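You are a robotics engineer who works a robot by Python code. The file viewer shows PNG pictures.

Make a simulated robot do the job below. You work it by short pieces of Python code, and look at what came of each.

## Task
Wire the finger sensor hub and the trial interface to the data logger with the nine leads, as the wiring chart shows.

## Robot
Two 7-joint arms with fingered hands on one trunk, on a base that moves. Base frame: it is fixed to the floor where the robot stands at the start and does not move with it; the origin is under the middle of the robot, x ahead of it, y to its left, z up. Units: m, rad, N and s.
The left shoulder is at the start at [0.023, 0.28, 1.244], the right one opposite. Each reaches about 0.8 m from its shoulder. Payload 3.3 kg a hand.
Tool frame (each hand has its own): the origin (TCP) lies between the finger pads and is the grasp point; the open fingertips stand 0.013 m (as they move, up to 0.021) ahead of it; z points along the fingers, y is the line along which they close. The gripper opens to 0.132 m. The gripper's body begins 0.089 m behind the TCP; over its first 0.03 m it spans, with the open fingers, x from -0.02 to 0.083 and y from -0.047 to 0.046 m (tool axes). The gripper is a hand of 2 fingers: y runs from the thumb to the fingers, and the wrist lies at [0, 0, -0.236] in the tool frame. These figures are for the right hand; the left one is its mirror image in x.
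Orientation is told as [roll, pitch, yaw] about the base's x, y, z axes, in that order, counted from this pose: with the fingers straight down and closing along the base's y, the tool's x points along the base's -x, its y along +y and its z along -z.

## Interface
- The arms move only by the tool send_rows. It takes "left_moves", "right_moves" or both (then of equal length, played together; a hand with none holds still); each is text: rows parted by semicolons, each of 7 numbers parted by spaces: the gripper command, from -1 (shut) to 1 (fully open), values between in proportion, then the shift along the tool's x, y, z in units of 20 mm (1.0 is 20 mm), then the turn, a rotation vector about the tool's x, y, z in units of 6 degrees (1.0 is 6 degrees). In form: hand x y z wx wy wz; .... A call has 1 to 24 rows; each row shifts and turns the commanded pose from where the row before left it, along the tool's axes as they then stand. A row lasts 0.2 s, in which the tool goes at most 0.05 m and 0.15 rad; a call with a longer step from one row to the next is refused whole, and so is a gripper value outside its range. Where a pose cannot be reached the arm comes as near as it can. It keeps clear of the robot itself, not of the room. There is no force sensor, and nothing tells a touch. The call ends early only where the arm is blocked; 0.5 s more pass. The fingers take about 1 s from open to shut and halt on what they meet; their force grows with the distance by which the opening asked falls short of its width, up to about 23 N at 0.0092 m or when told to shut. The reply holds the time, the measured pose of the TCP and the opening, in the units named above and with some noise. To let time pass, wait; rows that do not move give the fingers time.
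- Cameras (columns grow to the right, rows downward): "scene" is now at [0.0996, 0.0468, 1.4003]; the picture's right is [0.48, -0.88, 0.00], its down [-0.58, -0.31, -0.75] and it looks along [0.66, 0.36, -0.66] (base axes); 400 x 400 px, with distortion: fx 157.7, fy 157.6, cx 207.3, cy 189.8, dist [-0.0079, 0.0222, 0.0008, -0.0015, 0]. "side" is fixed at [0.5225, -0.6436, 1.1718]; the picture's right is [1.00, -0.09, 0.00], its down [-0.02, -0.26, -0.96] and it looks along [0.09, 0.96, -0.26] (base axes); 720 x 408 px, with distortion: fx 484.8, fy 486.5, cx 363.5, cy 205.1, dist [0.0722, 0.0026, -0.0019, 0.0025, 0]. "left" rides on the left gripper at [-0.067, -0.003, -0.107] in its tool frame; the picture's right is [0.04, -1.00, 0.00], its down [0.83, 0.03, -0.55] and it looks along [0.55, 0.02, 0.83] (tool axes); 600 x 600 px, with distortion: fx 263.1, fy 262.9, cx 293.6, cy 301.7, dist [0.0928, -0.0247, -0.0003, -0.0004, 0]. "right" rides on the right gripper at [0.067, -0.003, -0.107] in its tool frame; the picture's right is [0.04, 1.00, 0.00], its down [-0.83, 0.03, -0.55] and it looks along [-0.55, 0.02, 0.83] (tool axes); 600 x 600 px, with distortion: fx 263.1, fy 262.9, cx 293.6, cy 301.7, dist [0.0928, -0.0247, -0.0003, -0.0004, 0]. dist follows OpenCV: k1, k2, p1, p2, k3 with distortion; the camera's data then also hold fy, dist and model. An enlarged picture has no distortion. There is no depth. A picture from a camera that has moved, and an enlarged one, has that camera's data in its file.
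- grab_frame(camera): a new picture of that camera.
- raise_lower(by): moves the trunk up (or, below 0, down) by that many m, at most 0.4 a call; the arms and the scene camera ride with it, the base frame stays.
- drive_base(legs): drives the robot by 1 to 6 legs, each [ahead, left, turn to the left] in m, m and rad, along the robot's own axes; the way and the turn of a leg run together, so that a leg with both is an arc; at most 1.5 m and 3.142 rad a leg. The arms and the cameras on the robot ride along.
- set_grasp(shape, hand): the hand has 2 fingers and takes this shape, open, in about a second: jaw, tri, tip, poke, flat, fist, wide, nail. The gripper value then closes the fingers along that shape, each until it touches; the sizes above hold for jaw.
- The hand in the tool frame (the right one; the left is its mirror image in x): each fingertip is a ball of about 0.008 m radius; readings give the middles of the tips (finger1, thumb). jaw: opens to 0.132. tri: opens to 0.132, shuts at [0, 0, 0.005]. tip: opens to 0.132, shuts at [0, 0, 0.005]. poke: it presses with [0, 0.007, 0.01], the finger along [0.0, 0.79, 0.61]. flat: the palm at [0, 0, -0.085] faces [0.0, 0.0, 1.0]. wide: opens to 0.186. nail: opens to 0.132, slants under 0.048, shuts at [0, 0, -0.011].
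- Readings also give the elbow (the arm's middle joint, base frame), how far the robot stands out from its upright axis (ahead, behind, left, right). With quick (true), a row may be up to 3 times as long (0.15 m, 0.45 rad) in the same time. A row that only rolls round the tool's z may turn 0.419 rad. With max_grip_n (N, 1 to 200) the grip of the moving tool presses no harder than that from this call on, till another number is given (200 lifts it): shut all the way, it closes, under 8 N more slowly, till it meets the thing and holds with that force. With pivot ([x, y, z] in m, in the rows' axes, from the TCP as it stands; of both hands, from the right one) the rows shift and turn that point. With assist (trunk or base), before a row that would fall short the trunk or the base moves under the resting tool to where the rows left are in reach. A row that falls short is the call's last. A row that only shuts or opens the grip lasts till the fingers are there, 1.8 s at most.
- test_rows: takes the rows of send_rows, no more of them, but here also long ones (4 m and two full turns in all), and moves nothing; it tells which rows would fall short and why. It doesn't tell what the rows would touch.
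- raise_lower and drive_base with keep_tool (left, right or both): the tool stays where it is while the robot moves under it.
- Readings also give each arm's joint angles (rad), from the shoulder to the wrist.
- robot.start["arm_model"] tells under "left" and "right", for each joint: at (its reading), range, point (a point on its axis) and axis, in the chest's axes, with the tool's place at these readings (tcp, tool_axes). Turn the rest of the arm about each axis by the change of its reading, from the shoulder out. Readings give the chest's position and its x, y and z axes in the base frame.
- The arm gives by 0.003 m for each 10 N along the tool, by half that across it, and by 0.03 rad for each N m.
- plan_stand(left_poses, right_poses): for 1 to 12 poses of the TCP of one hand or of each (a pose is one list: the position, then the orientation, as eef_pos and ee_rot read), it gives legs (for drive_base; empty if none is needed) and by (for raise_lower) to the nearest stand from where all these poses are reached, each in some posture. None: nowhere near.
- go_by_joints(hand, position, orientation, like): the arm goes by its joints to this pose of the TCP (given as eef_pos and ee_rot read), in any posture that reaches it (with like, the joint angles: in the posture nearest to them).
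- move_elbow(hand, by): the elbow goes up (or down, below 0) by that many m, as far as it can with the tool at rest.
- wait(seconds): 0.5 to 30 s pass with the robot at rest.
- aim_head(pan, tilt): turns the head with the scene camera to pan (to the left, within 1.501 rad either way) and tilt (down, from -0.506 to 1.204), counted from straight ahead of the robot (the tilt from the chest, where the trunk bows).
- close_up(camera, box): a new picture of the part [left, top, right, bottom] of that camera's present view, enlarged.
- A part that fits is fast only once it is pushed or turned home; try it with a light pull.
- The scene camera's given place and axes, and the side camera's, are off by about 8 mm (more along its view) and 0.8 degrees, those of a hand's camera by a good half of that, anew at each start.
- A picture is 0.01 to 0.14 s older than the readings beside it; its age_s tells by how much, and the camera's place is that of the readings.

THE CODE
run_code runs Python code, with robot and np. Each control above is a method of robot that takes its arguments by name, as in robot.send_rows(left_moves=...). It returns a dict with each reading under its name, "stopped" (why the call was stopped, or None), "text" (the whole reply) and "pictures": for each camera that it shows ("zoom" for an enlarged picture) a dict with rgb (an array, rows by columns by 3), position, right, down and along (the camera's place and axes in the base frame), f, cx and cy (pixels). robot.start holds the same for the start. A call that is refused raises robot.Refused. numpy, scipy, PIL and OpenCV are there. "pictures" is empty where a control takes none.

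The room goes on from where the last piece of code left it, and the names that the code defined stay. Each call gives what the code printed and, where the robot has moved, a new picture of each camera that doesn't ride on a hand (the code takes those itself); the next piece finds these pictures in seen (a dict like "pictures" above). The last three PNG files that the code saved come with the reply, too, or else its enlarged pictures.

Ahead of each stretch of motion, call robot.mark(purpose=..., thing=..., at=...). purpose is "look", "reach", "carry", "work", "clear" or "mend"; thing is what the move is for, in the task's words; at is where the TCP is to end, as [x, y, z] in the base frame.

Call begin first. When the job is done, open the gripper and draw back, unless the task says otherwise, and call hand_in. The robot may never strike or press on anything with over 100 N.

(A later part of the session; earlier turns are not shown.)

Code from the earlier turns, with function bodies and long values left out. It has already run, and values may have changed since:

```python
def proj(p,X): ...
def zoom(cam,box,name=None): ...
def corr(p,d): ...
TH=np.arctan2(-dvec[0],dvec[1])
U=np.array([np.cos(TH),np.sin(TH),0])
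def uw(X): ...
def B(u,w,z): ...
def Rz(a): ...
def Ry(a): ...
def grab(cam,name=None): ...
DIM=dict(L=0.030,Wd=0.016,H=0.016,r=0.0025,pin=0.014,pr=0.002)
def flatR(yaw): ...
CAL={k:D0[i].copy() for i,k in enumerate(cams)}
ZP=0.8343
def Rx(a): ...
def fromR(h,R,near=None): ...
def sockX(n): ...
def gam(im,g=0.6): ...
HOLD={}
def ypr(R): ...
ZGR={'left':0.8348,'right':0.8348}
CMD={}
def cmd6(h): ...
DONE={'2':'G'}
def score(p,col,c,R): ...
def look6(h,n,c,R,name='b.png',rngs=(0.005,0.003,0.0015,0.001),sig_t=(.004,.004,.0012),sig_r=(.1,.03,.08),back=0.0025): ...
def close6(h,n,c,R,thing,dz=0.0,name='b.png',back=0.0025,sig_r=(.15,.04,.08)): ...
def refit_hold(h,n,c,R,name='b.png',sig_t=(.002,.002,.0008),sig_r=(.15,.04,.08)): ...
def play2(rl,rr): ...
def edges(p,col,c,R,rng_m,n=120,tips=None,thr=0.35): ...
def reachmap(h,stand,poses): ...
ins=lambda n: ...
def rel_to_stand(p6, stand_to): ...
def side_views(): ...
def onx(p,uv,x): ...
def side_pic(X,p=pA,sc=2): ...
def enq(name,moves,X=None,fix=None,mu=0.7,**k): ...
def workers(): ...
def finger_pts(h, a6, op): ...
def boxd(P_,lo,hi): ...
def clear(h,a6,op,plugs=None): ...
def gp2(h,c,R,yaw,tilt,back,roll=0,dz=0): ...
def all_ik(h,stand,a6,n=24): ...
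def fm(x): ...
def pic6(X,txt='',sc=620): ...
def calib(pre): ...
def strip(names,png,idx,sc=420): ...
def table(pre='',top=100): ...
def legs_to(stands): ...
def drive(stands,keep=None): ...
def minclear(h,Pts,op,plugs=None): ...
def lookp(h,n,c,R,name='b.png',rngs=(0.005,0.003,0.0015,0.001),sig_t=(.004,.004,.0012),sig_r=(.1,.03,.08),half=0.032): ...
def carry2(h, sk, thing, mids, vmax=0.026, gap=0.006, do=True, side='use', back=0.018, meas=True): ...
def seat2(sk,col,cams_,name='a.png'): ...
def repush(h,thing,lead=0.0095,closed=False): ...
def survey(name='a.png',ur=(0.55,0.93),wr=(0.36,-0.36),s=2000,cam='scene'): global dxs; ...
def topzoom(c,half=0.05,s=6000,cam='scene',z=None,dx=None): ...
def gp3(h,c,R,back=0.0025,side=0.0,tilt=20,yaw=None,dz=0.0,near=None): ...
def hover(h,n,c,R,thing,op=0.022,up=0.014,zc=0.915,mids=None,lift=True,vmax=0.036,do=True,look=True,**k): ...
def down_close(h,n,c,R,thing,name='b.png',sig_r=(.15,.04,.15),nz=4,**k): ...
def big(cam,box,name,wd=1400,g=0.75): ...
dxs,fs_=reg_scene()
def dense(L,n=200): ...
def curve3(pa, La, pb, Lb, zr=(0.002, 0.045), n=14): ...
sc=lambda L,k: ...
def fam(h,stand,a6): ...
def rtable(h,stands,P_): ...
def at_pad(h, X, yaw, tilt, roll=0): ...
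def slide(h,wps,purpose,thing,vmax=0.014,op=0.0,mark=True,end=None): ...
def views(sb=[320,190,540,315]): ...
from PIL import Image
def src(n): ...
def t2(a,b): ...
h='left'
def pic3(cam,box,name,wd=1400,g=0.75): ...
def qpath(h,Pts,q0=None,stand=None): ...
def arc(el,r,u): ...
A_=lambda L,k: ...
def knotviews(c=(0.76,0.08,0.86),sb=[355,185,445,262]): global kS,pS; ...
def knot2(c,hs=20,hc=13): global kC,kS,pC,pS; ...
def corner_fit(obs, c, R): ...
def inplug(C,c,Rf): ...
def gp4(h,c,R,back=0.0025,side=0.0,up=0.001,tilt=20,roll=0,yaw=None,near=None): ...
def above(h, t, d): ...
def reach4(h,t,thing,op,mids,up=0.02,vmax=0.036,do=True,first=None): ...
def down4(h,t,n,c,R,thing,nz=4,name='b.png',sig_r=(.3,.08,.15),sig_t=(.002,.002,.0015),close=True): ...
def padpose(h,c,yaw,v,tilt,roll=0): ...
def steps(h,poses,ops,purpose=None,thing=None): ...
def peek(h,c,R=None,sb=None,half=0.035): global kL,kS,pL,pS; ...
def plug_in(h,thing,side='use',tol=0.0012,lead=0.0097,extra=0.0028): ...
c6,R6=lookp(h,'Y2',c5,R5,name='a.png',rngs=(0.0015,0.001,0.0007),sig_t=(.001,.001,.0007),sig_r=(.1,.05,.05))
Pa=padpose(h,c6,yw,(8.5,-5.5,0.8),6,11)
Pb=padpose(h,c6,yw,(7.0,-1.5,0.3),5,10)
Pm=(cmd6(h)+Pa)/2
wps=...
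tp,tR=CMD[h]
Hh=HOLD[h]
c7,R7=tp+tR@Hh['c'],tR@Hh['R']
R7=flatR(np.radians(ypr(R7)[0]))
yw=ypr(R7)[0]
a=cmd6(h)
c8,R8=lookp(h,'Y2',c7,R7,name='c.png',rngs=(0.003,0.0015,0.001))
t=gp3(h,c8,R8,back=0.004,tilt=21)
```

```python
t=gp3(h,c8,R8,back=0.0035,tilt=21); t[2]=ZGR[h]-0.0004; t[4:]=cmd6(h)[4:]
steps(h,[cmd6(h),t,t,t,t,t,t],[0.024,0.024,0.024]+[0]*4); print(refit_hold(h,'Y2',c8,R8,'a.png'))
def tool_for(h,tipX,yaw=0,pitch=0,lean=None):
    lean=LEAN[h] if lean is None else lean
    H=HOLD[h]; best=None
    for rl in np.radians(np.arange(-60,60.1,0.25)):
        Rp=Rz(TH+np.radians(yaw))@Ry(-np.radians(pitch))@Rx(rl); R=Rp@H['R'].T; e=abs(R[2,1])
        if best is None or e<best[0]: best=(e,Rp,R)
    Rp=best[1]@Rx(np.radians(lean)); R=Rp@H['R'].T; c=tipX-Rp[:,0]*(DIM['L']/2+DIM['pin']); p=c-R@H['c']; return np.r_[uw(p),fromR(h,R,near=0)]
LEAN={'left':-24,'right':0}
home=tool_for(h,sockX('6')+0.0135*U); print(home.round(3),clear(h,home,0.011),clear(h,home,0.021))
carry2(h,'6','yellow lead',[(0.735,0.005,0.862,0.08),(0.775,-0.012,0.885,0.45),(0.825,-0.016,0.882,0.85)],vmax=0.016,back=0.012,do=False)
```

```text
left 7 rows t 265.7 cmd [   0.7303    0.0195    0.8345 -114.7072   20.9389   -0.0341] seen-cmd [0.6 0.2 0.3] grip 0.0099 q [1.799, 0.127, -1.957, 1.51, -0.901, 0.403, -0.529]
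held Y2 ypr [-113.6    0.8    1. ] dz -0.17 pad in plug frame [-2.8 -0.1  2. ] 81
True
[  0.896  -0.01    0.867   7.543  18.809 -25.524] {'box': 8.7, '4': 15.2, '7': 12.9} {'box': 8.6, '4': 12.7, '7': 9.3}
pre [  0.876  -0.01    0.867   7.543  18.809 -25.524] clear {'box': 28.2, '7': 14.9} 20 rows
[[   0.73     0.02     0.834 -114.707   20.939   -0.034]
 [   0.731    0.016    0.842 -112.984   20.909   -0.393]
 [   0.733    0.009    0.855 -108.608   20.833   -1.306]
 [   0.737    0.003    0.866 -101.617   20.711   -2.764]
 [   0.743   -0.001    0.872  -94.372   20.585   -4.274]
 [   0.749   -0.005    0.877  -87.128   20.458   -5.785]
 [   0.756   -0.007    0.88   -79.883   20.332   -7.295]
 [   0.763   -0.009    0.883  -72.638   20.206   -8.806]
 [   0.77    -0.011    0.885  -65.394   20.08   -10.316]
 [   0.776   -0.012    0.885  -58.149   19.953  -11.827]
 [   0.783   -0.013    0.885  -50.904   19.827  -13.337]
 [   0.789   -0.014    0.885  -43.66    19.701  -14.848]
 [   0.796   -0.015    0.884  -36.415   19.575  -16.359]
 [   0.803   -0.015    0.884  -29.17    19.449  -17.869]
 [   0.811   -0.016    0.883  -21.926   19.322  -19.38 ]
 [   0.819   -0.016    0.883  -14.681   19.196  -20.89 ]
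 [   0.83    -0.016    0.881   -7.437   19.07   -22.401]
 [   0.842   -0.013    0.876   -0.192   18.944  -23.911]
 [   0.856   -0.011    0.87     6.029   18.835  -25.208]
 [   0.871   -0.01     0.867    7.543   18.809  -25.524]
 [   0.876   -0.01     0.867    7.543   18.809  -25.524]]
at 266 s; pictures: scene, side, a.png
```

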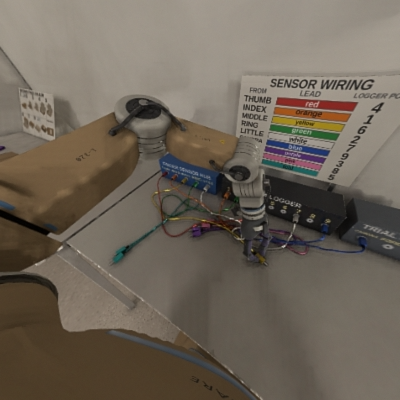

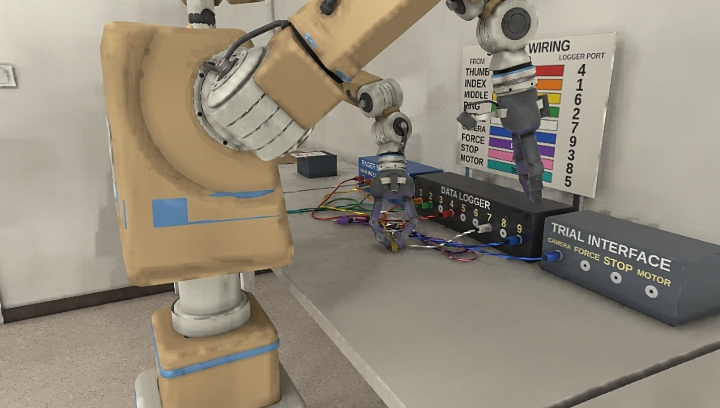

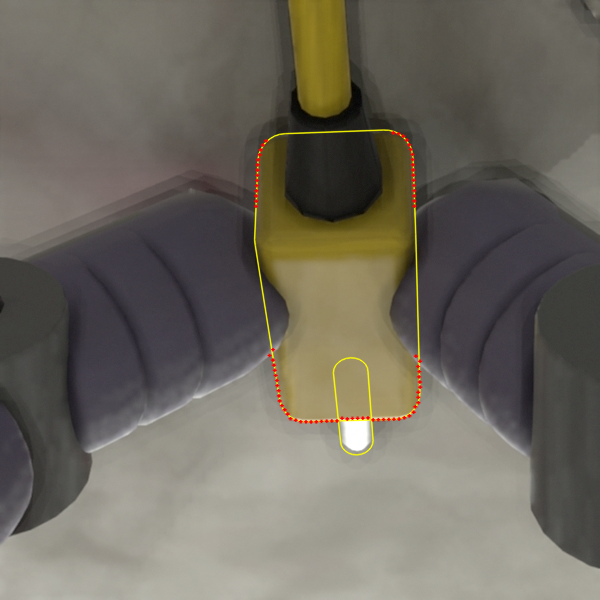

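```python
LEAN['left']=-21
carry2(h,'6','yellow lead',[(0.735,0.003,0.862,0.08),(0.775,-0.016,0.885,0.45),(0.825,-0.018,0.882,0.85)],vmax=0.018,back=0.012)
```

```text
pre [  0.876  -0.01    0.867   6.518  19.176 -22.375] clear {'box': 28.2, '7': 14.2} 19 rows
left 20 rows t 269.9 cmd [  0.8765  -0.0101   0.867    6.5413  19.0749 -22.3848] seen-cmd [ 1.1 -0.8  0.4] grip 0.0099 q [1.628, 0.065, -1.621, 1.225, -1.051, -0.148, 1.175]
rings [('3', 72), ('6', 52), ('8', 72), ('9', 41)] corr [ 0.77 -0.05 -1.   -1.12  0.75 -1.96  0.04] rms 0.056999999999999995
hand: change [ 0.06  0.25 -0.18] [-0.9 -1.2 -1.6] tip-socket [-5.52 -0.73  1.37] yaw,pitch,roll [ -0.9   1.5 -21. ] 81
both: tip-socket [-4.57 -1.03  0.55] yaw,pitch,roll [ -1.1   0.7 -20.6] [81, 76]
at 270 s; pictures: scene, side, a.png, b.png
```

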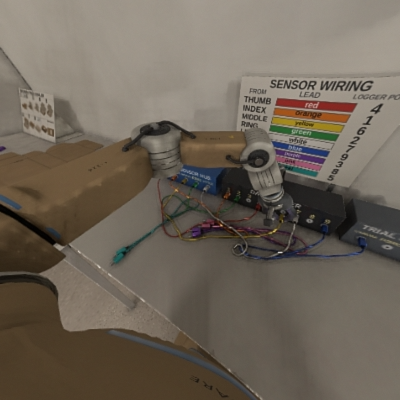

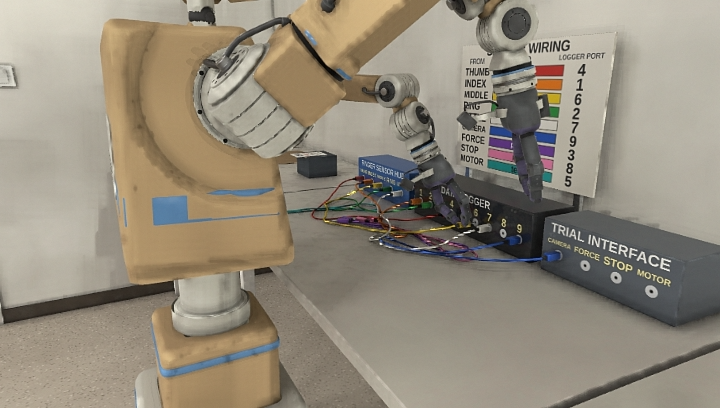

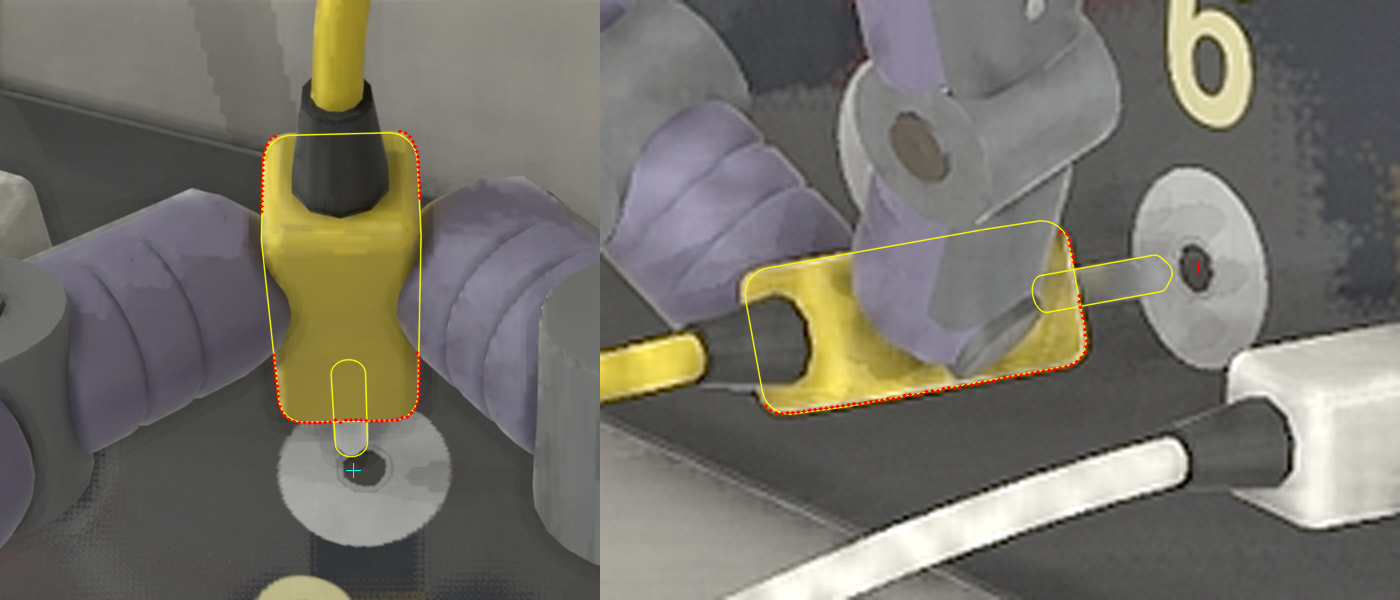

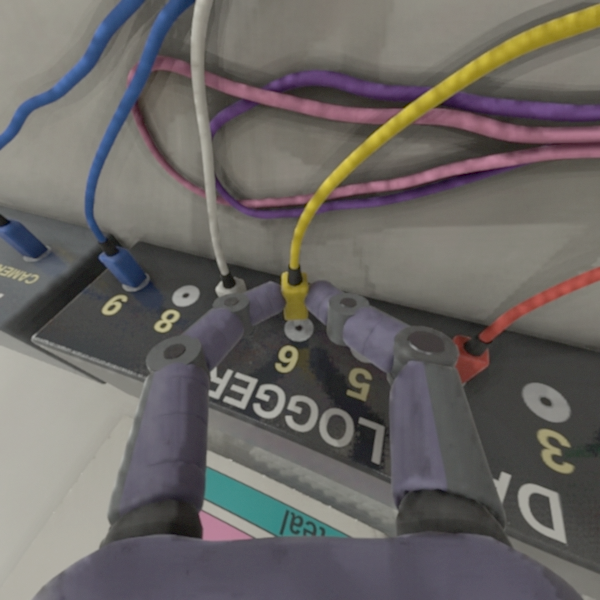

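```python
OPEN=0.023
print(plug_in(h,'yellow lead'), DONE)
```

```text
align [ 2.57  1.03 -0.05] [0. 0. 0.]
left 2 rows t 270.5 cmd [  0.8791  -0.0093   0.8673   6.5394  19.0518 -22.4037] seen-cmd [ 0.3 -0.6  1.4] grip 0.0099 q [1.628, 0.063, -1.623, 1.211, -1.047, -0.143, 1.162]
rings [('3', 72), ('6', 49), ('8', 72), ('9', 43)] corr [ 0.95 -1.23  0.29  0.03  2.18 -0.65  0.04] rms 0.06
hand: change [-0.64  0.04  0.14] [-0.5 -1.2 -0.2] tip-socket [-2.44  0.05  0.79] yaw,pitch,roll [ -0.9   2.  -21.1] 81
both: tip-socket [-1.86 -0.22  0.08] yaw,pitch,roll [ -1.3   0.9 -20.7] [81, 78]
left 7 rows t 272.3 cmd [  0.9042  -0.0097   0.8681   6.5394  19.0518 -22.4037] seen-cmd [-6.2  0.7 -1.4] grip 0.0101 q [1.634, 0.007, -1.646, 1.037, -1.028, -0.058, 1.068]
rings [('3', 52), ('8', 72), ('9', 43)] corr [-0.83 -0.69  0.09 -1.61  1.2  -2.62  0.05] rms 0.06
hand: change [-2.31 -0.51  0.55] [ 1.4 -1.2  1.8] tip-socket [13.41  0.32  0.75] yaw,pitch,roll [  0.5   0.8 -19.2] 79
both: tip-socket [13.45  0.29  0.51] yaw,pitch,roll [  0.4   0.3 -18.6] [78, 46]
left 3 rows t 273.4 cmd [  0.8917  -0.0097   0.8681   6.5394  19.0518 -22.4037] seen-cmd [4.  0.4 0.1] grip 0.0094 q [1.63, 0.035, -1.628, 1.121, -1.035, -0.113, 1.112]
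rings [('3', 61), ('8', 72), ('9', 43)] corr [ 0.16 -0.88 -0.04 -0.4   1.39 -1.19  0.04] rms 0.056999999999999995
hand: change [ 1.38  0.03 -0.23] [-0.3  0.7 -0.7] tip-socket [12.84  0.38  0.84] yaw,pitch,roll [  0.1   0.6 -19. ] 78
both: tip-socket [13.45  0.23  0.36] yaw,pitch,roll [  0.1   0.3 -18.6] [78, 62]
left 2 rows t 274.5 cmd [  0.8917  -0.0098   0.8681   6.5319  19.0329 -22.4192] seen-cmd [ 0.1 -0.5 -0. ] grip 0.0244 q [1.628, 0.037, -1.628, 1.124, -1.037, -0.11, 1.114]
seated 6 centre-socket [-14.76   0.14   0.03] ypr [  0.4   1.7 -18.7] 137
seated 6 ['side'] [-14.78  -0.12  -0.21] ypr [ -0.3   0.3 -18.2] [85]
True {'2': 'G', 'RING': 'G', 'THUMB': 'R', '4': 'R', 'LITTLE': 'W', '1': 'O', '9': 'B', '7': 'W', 'CAMERA': 'B', 'MIDDLE': 'Y', 'INDEX': 'O', '6': 'Y'}
at 275 s; pictures: scene, side, c.png, a.png, b.png
```

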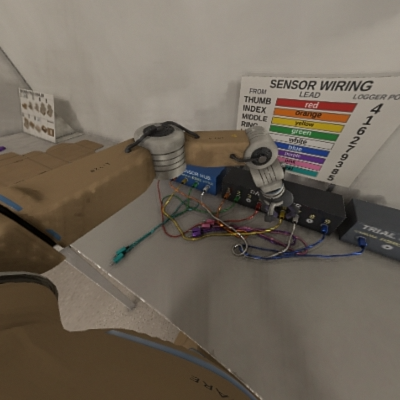

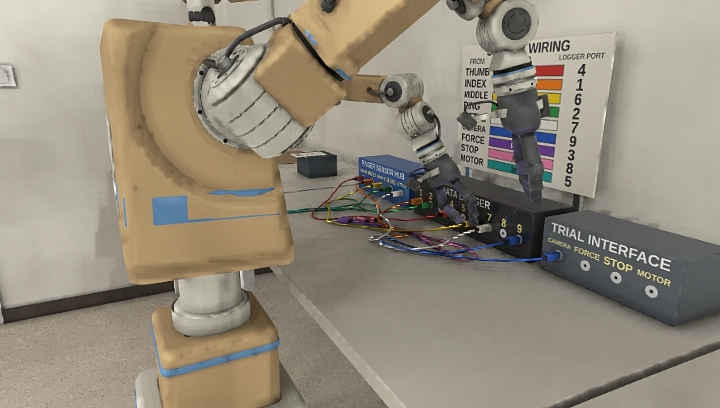

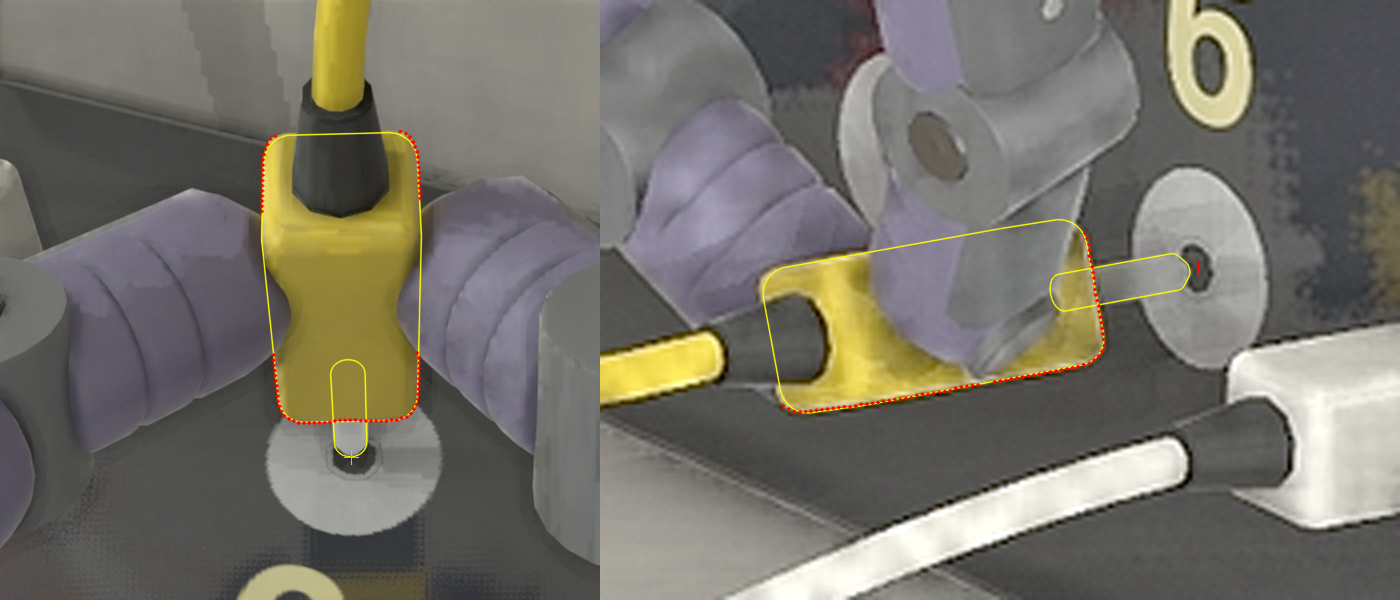

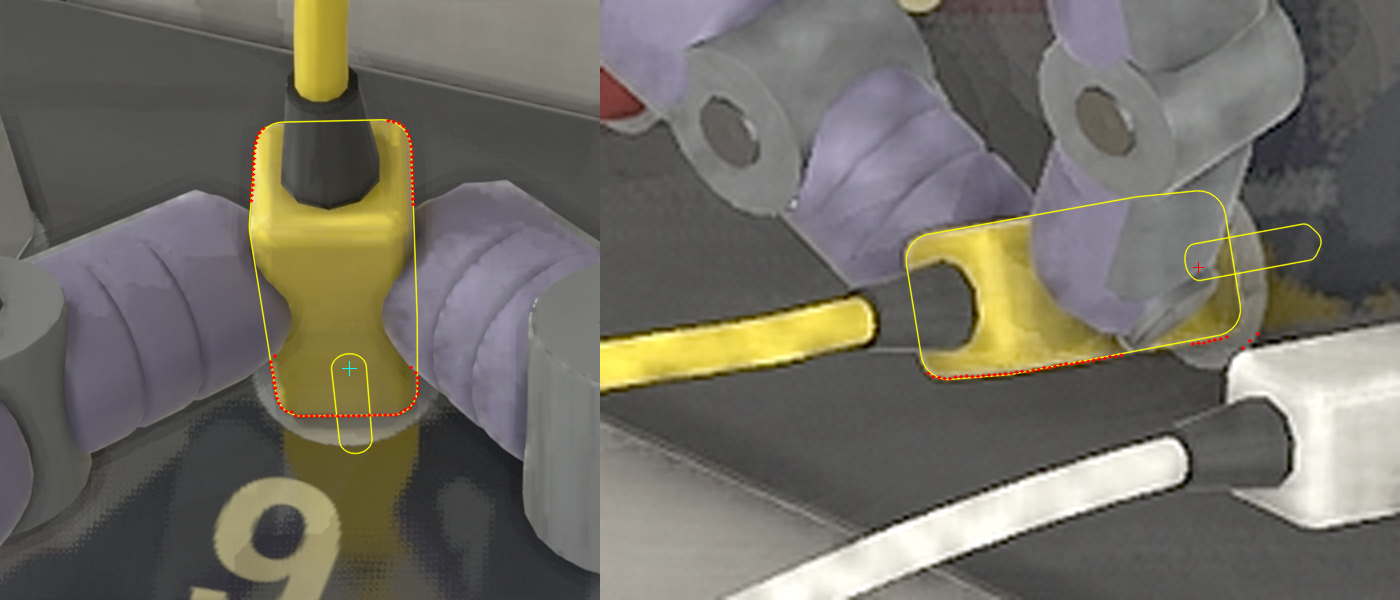

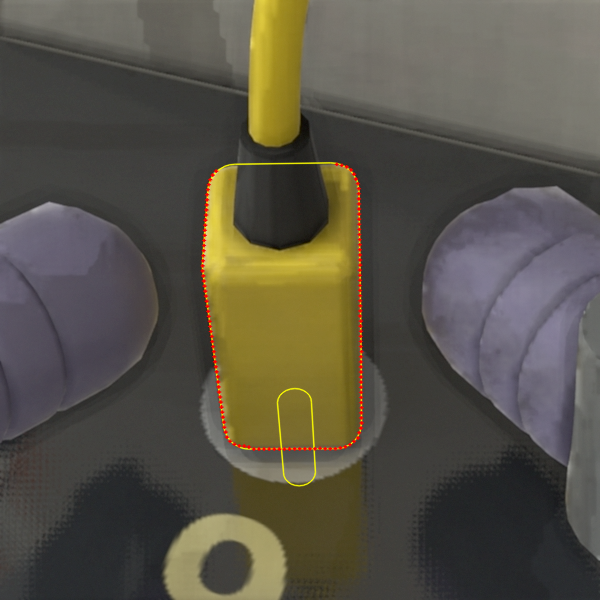

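```python
for sk in ['7','4','2','1','9']: seat2(sk,DONE[sk],[('side',None)],None)
survey('a.png',ur=(0.50,0.93),wr=(0.54,-0.26),s=1900)
pS,kS=pic3('side',[320,195,480,272],'b.png',1500)
fs_=grab('scene'); p_=corr(corr(fs_,CAL['c']),dxs); uv=proj(p_,B(0.75,0.15,0.835))[0]
pC,kC=pic3('scene',[uv[0]-36,uv[1]-30,uv[0]+36,uv[1]+30],'c.png',1400)
```

```text
seated 7 ['side'] [-14.54  -0.08  -0.07] ypr [ 2.1 -1.   4.6] [137]
seated 4 ['side'] [-14.51  -0.09  -0.2 ] ypr [ 0.2 -0.5  2.3] [58]
seated 2 ['side'] [-14.15  -0.13  -0.01] ypr [-1.4  0.4  2.4] [138]
seated 1 ['side'] [-14.5   -0.12  -0.04] ypr [-1.3  0.4  2.5] [125]
seated 9 ['side'] [-14.99  -0.16   0.02] ypr [-0.5  0.1  6.7] [137]
scene reg 2 [ 0.1  0.4  0.8 -0.5 -0.4  0.9]
at 275 s; pictures: a.png, b.png, c.png
```

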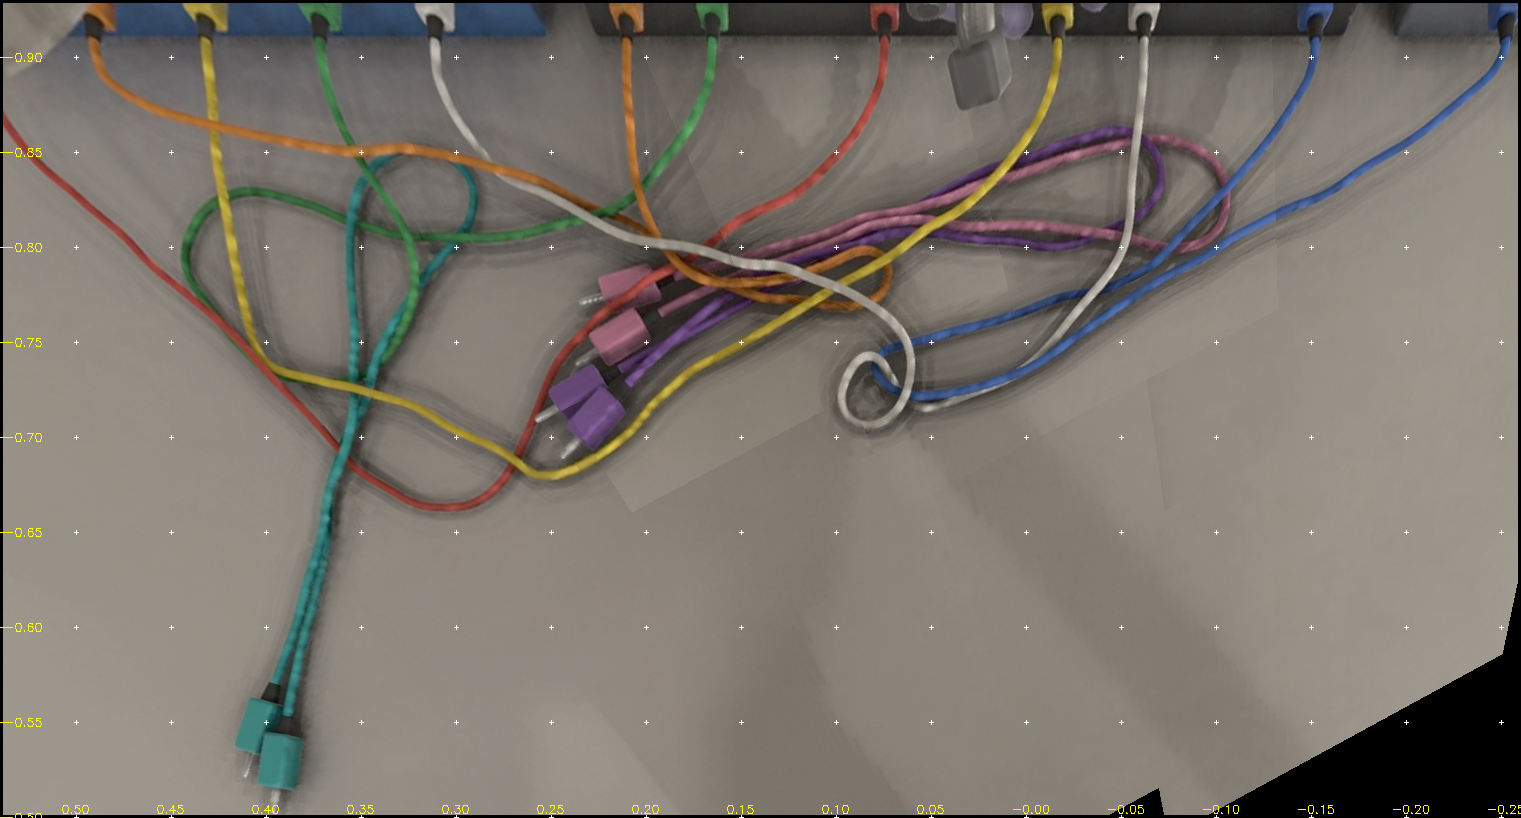

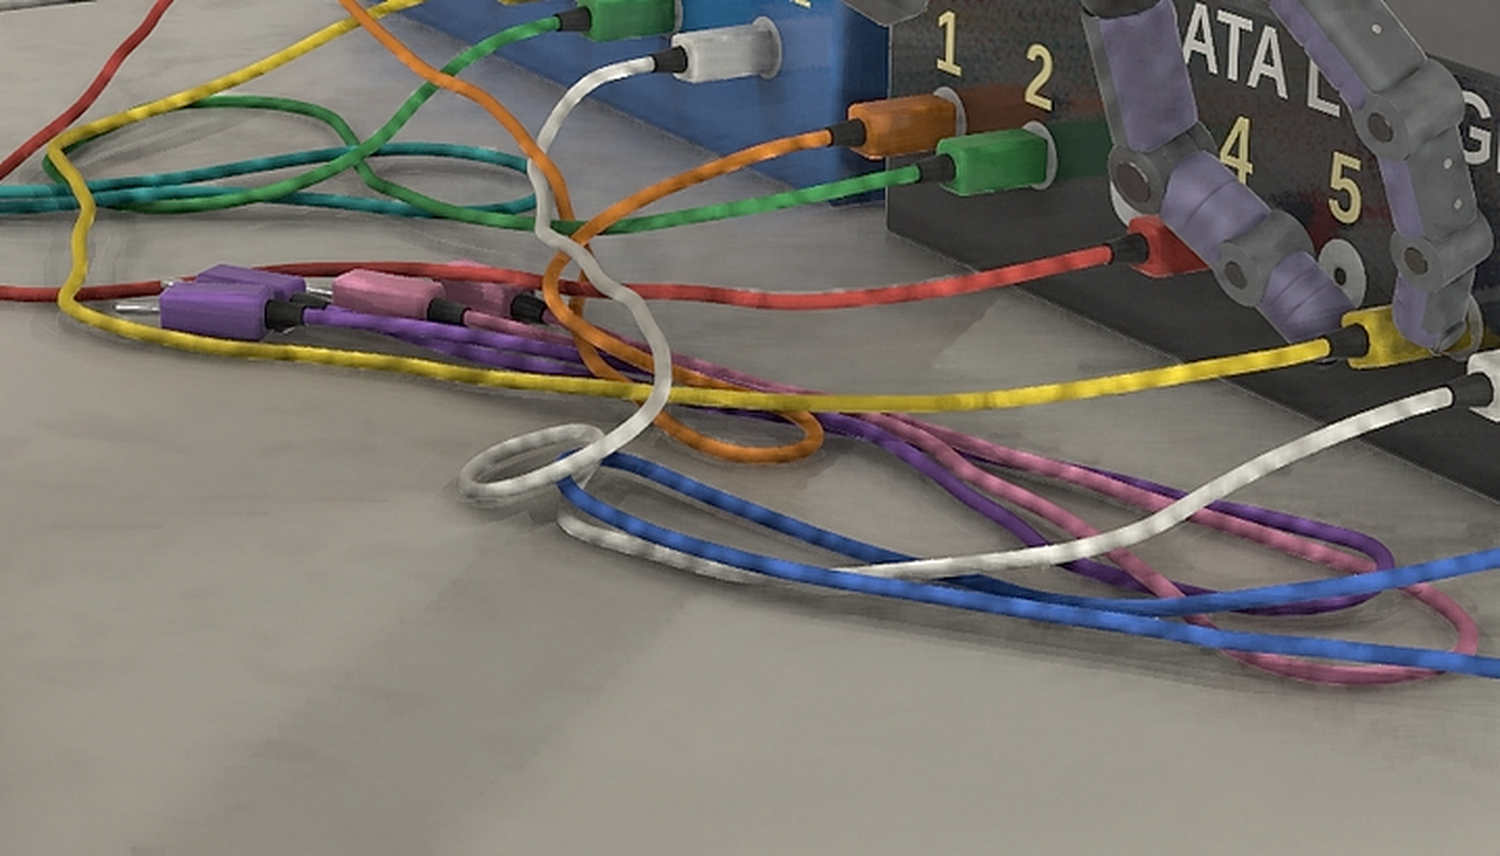

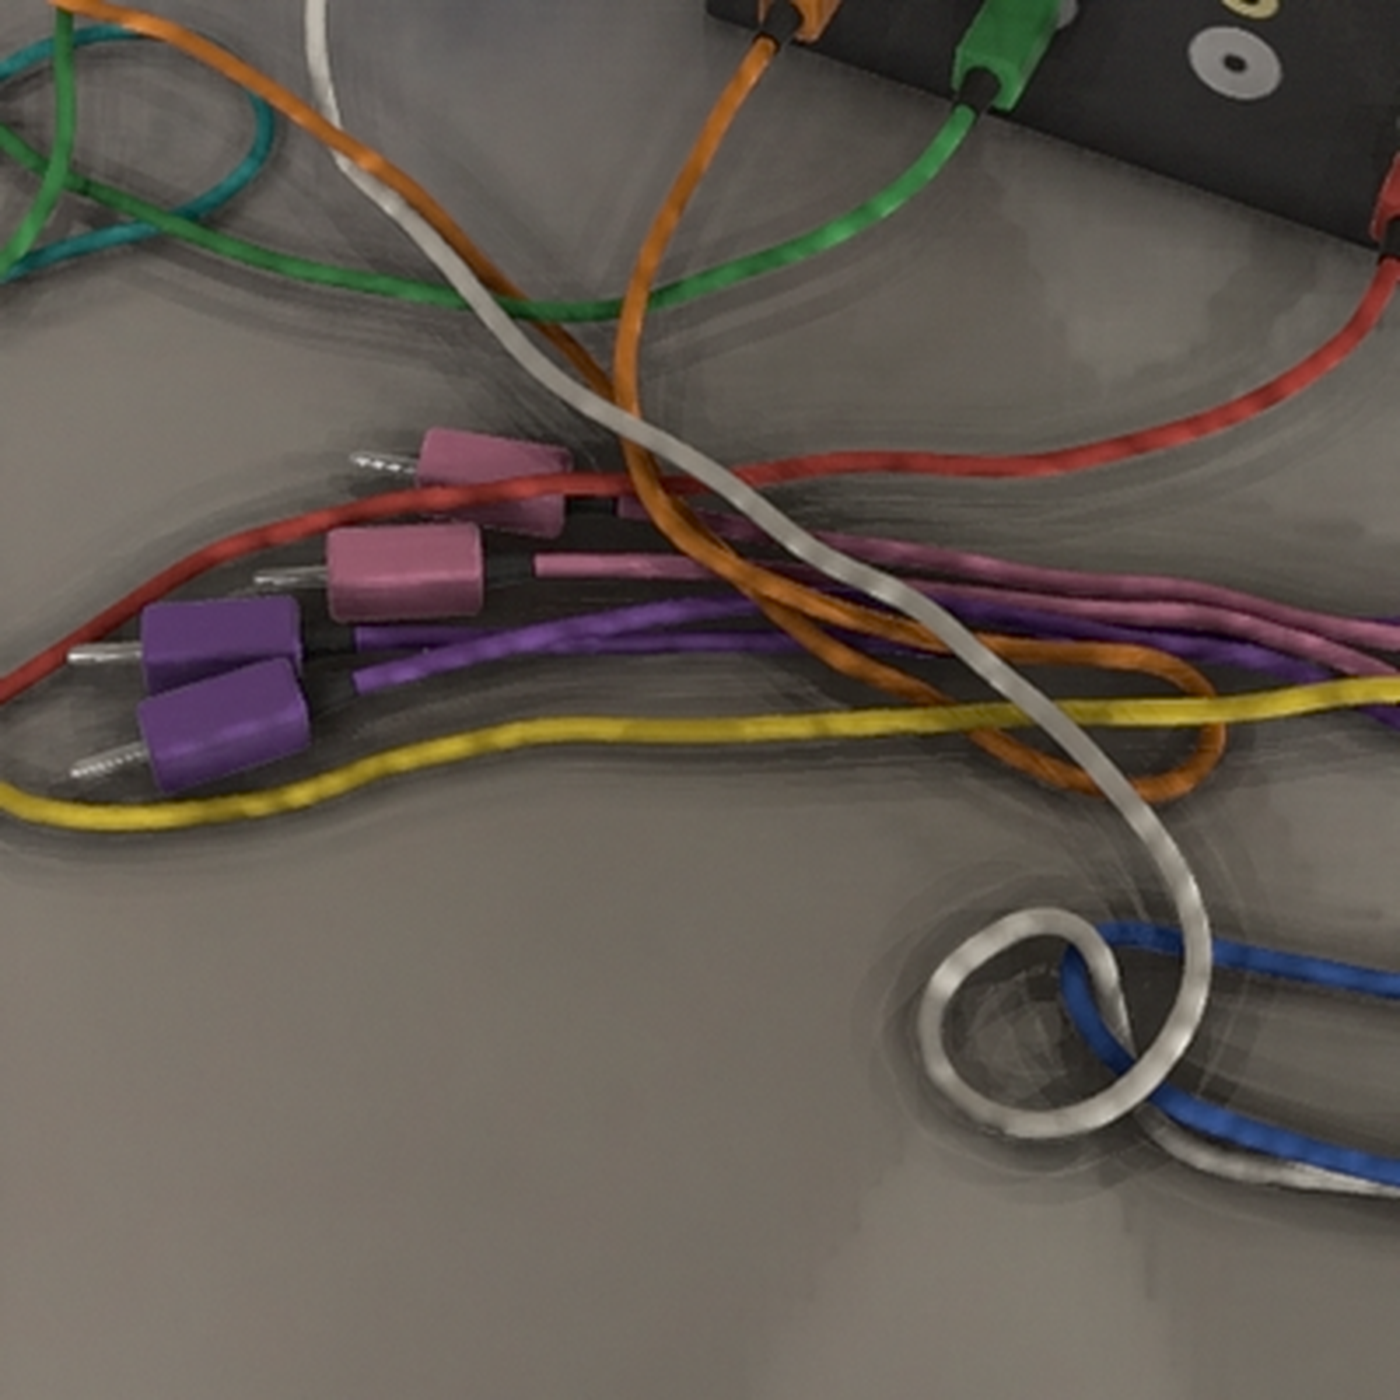

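```python
def sz(c,hc,name,wd=1400,asp=0.6):
    fs_=grab('scene'); p_=corr(corr(fs_,CAL['c']),dxs); uv=proj(p_,B(*c))[0]
    z=zoom('scene',[uv[0]-hc,uv[1]-hc,uv[0]+hc,uv[1]+hc]); im=gam(z['rgb'],0.7); n=im.shape[0]; m=int(n*(1-asp)/2)
    Image.fromarray(im[m:n-m]).resize((wd,int(wd*(n-2*m)/n)),Image.LANCZOS).save(name)
sz((0.795,0.12,0.83),20,'a.png'); sz((0.825,0.0,0.83),20,'b.png')
z=zoom('left',[100,20,600,260]); Image.fromarray(gam(z['rgb'],0.7)).resize((1500,int(1500*z['rgb'].shape[0]/z['rgb'].shape[1])),Image.LANCZOS).save('c.png')
```

```text
at 275 s; pictures: a.png, b.png, c.png
```

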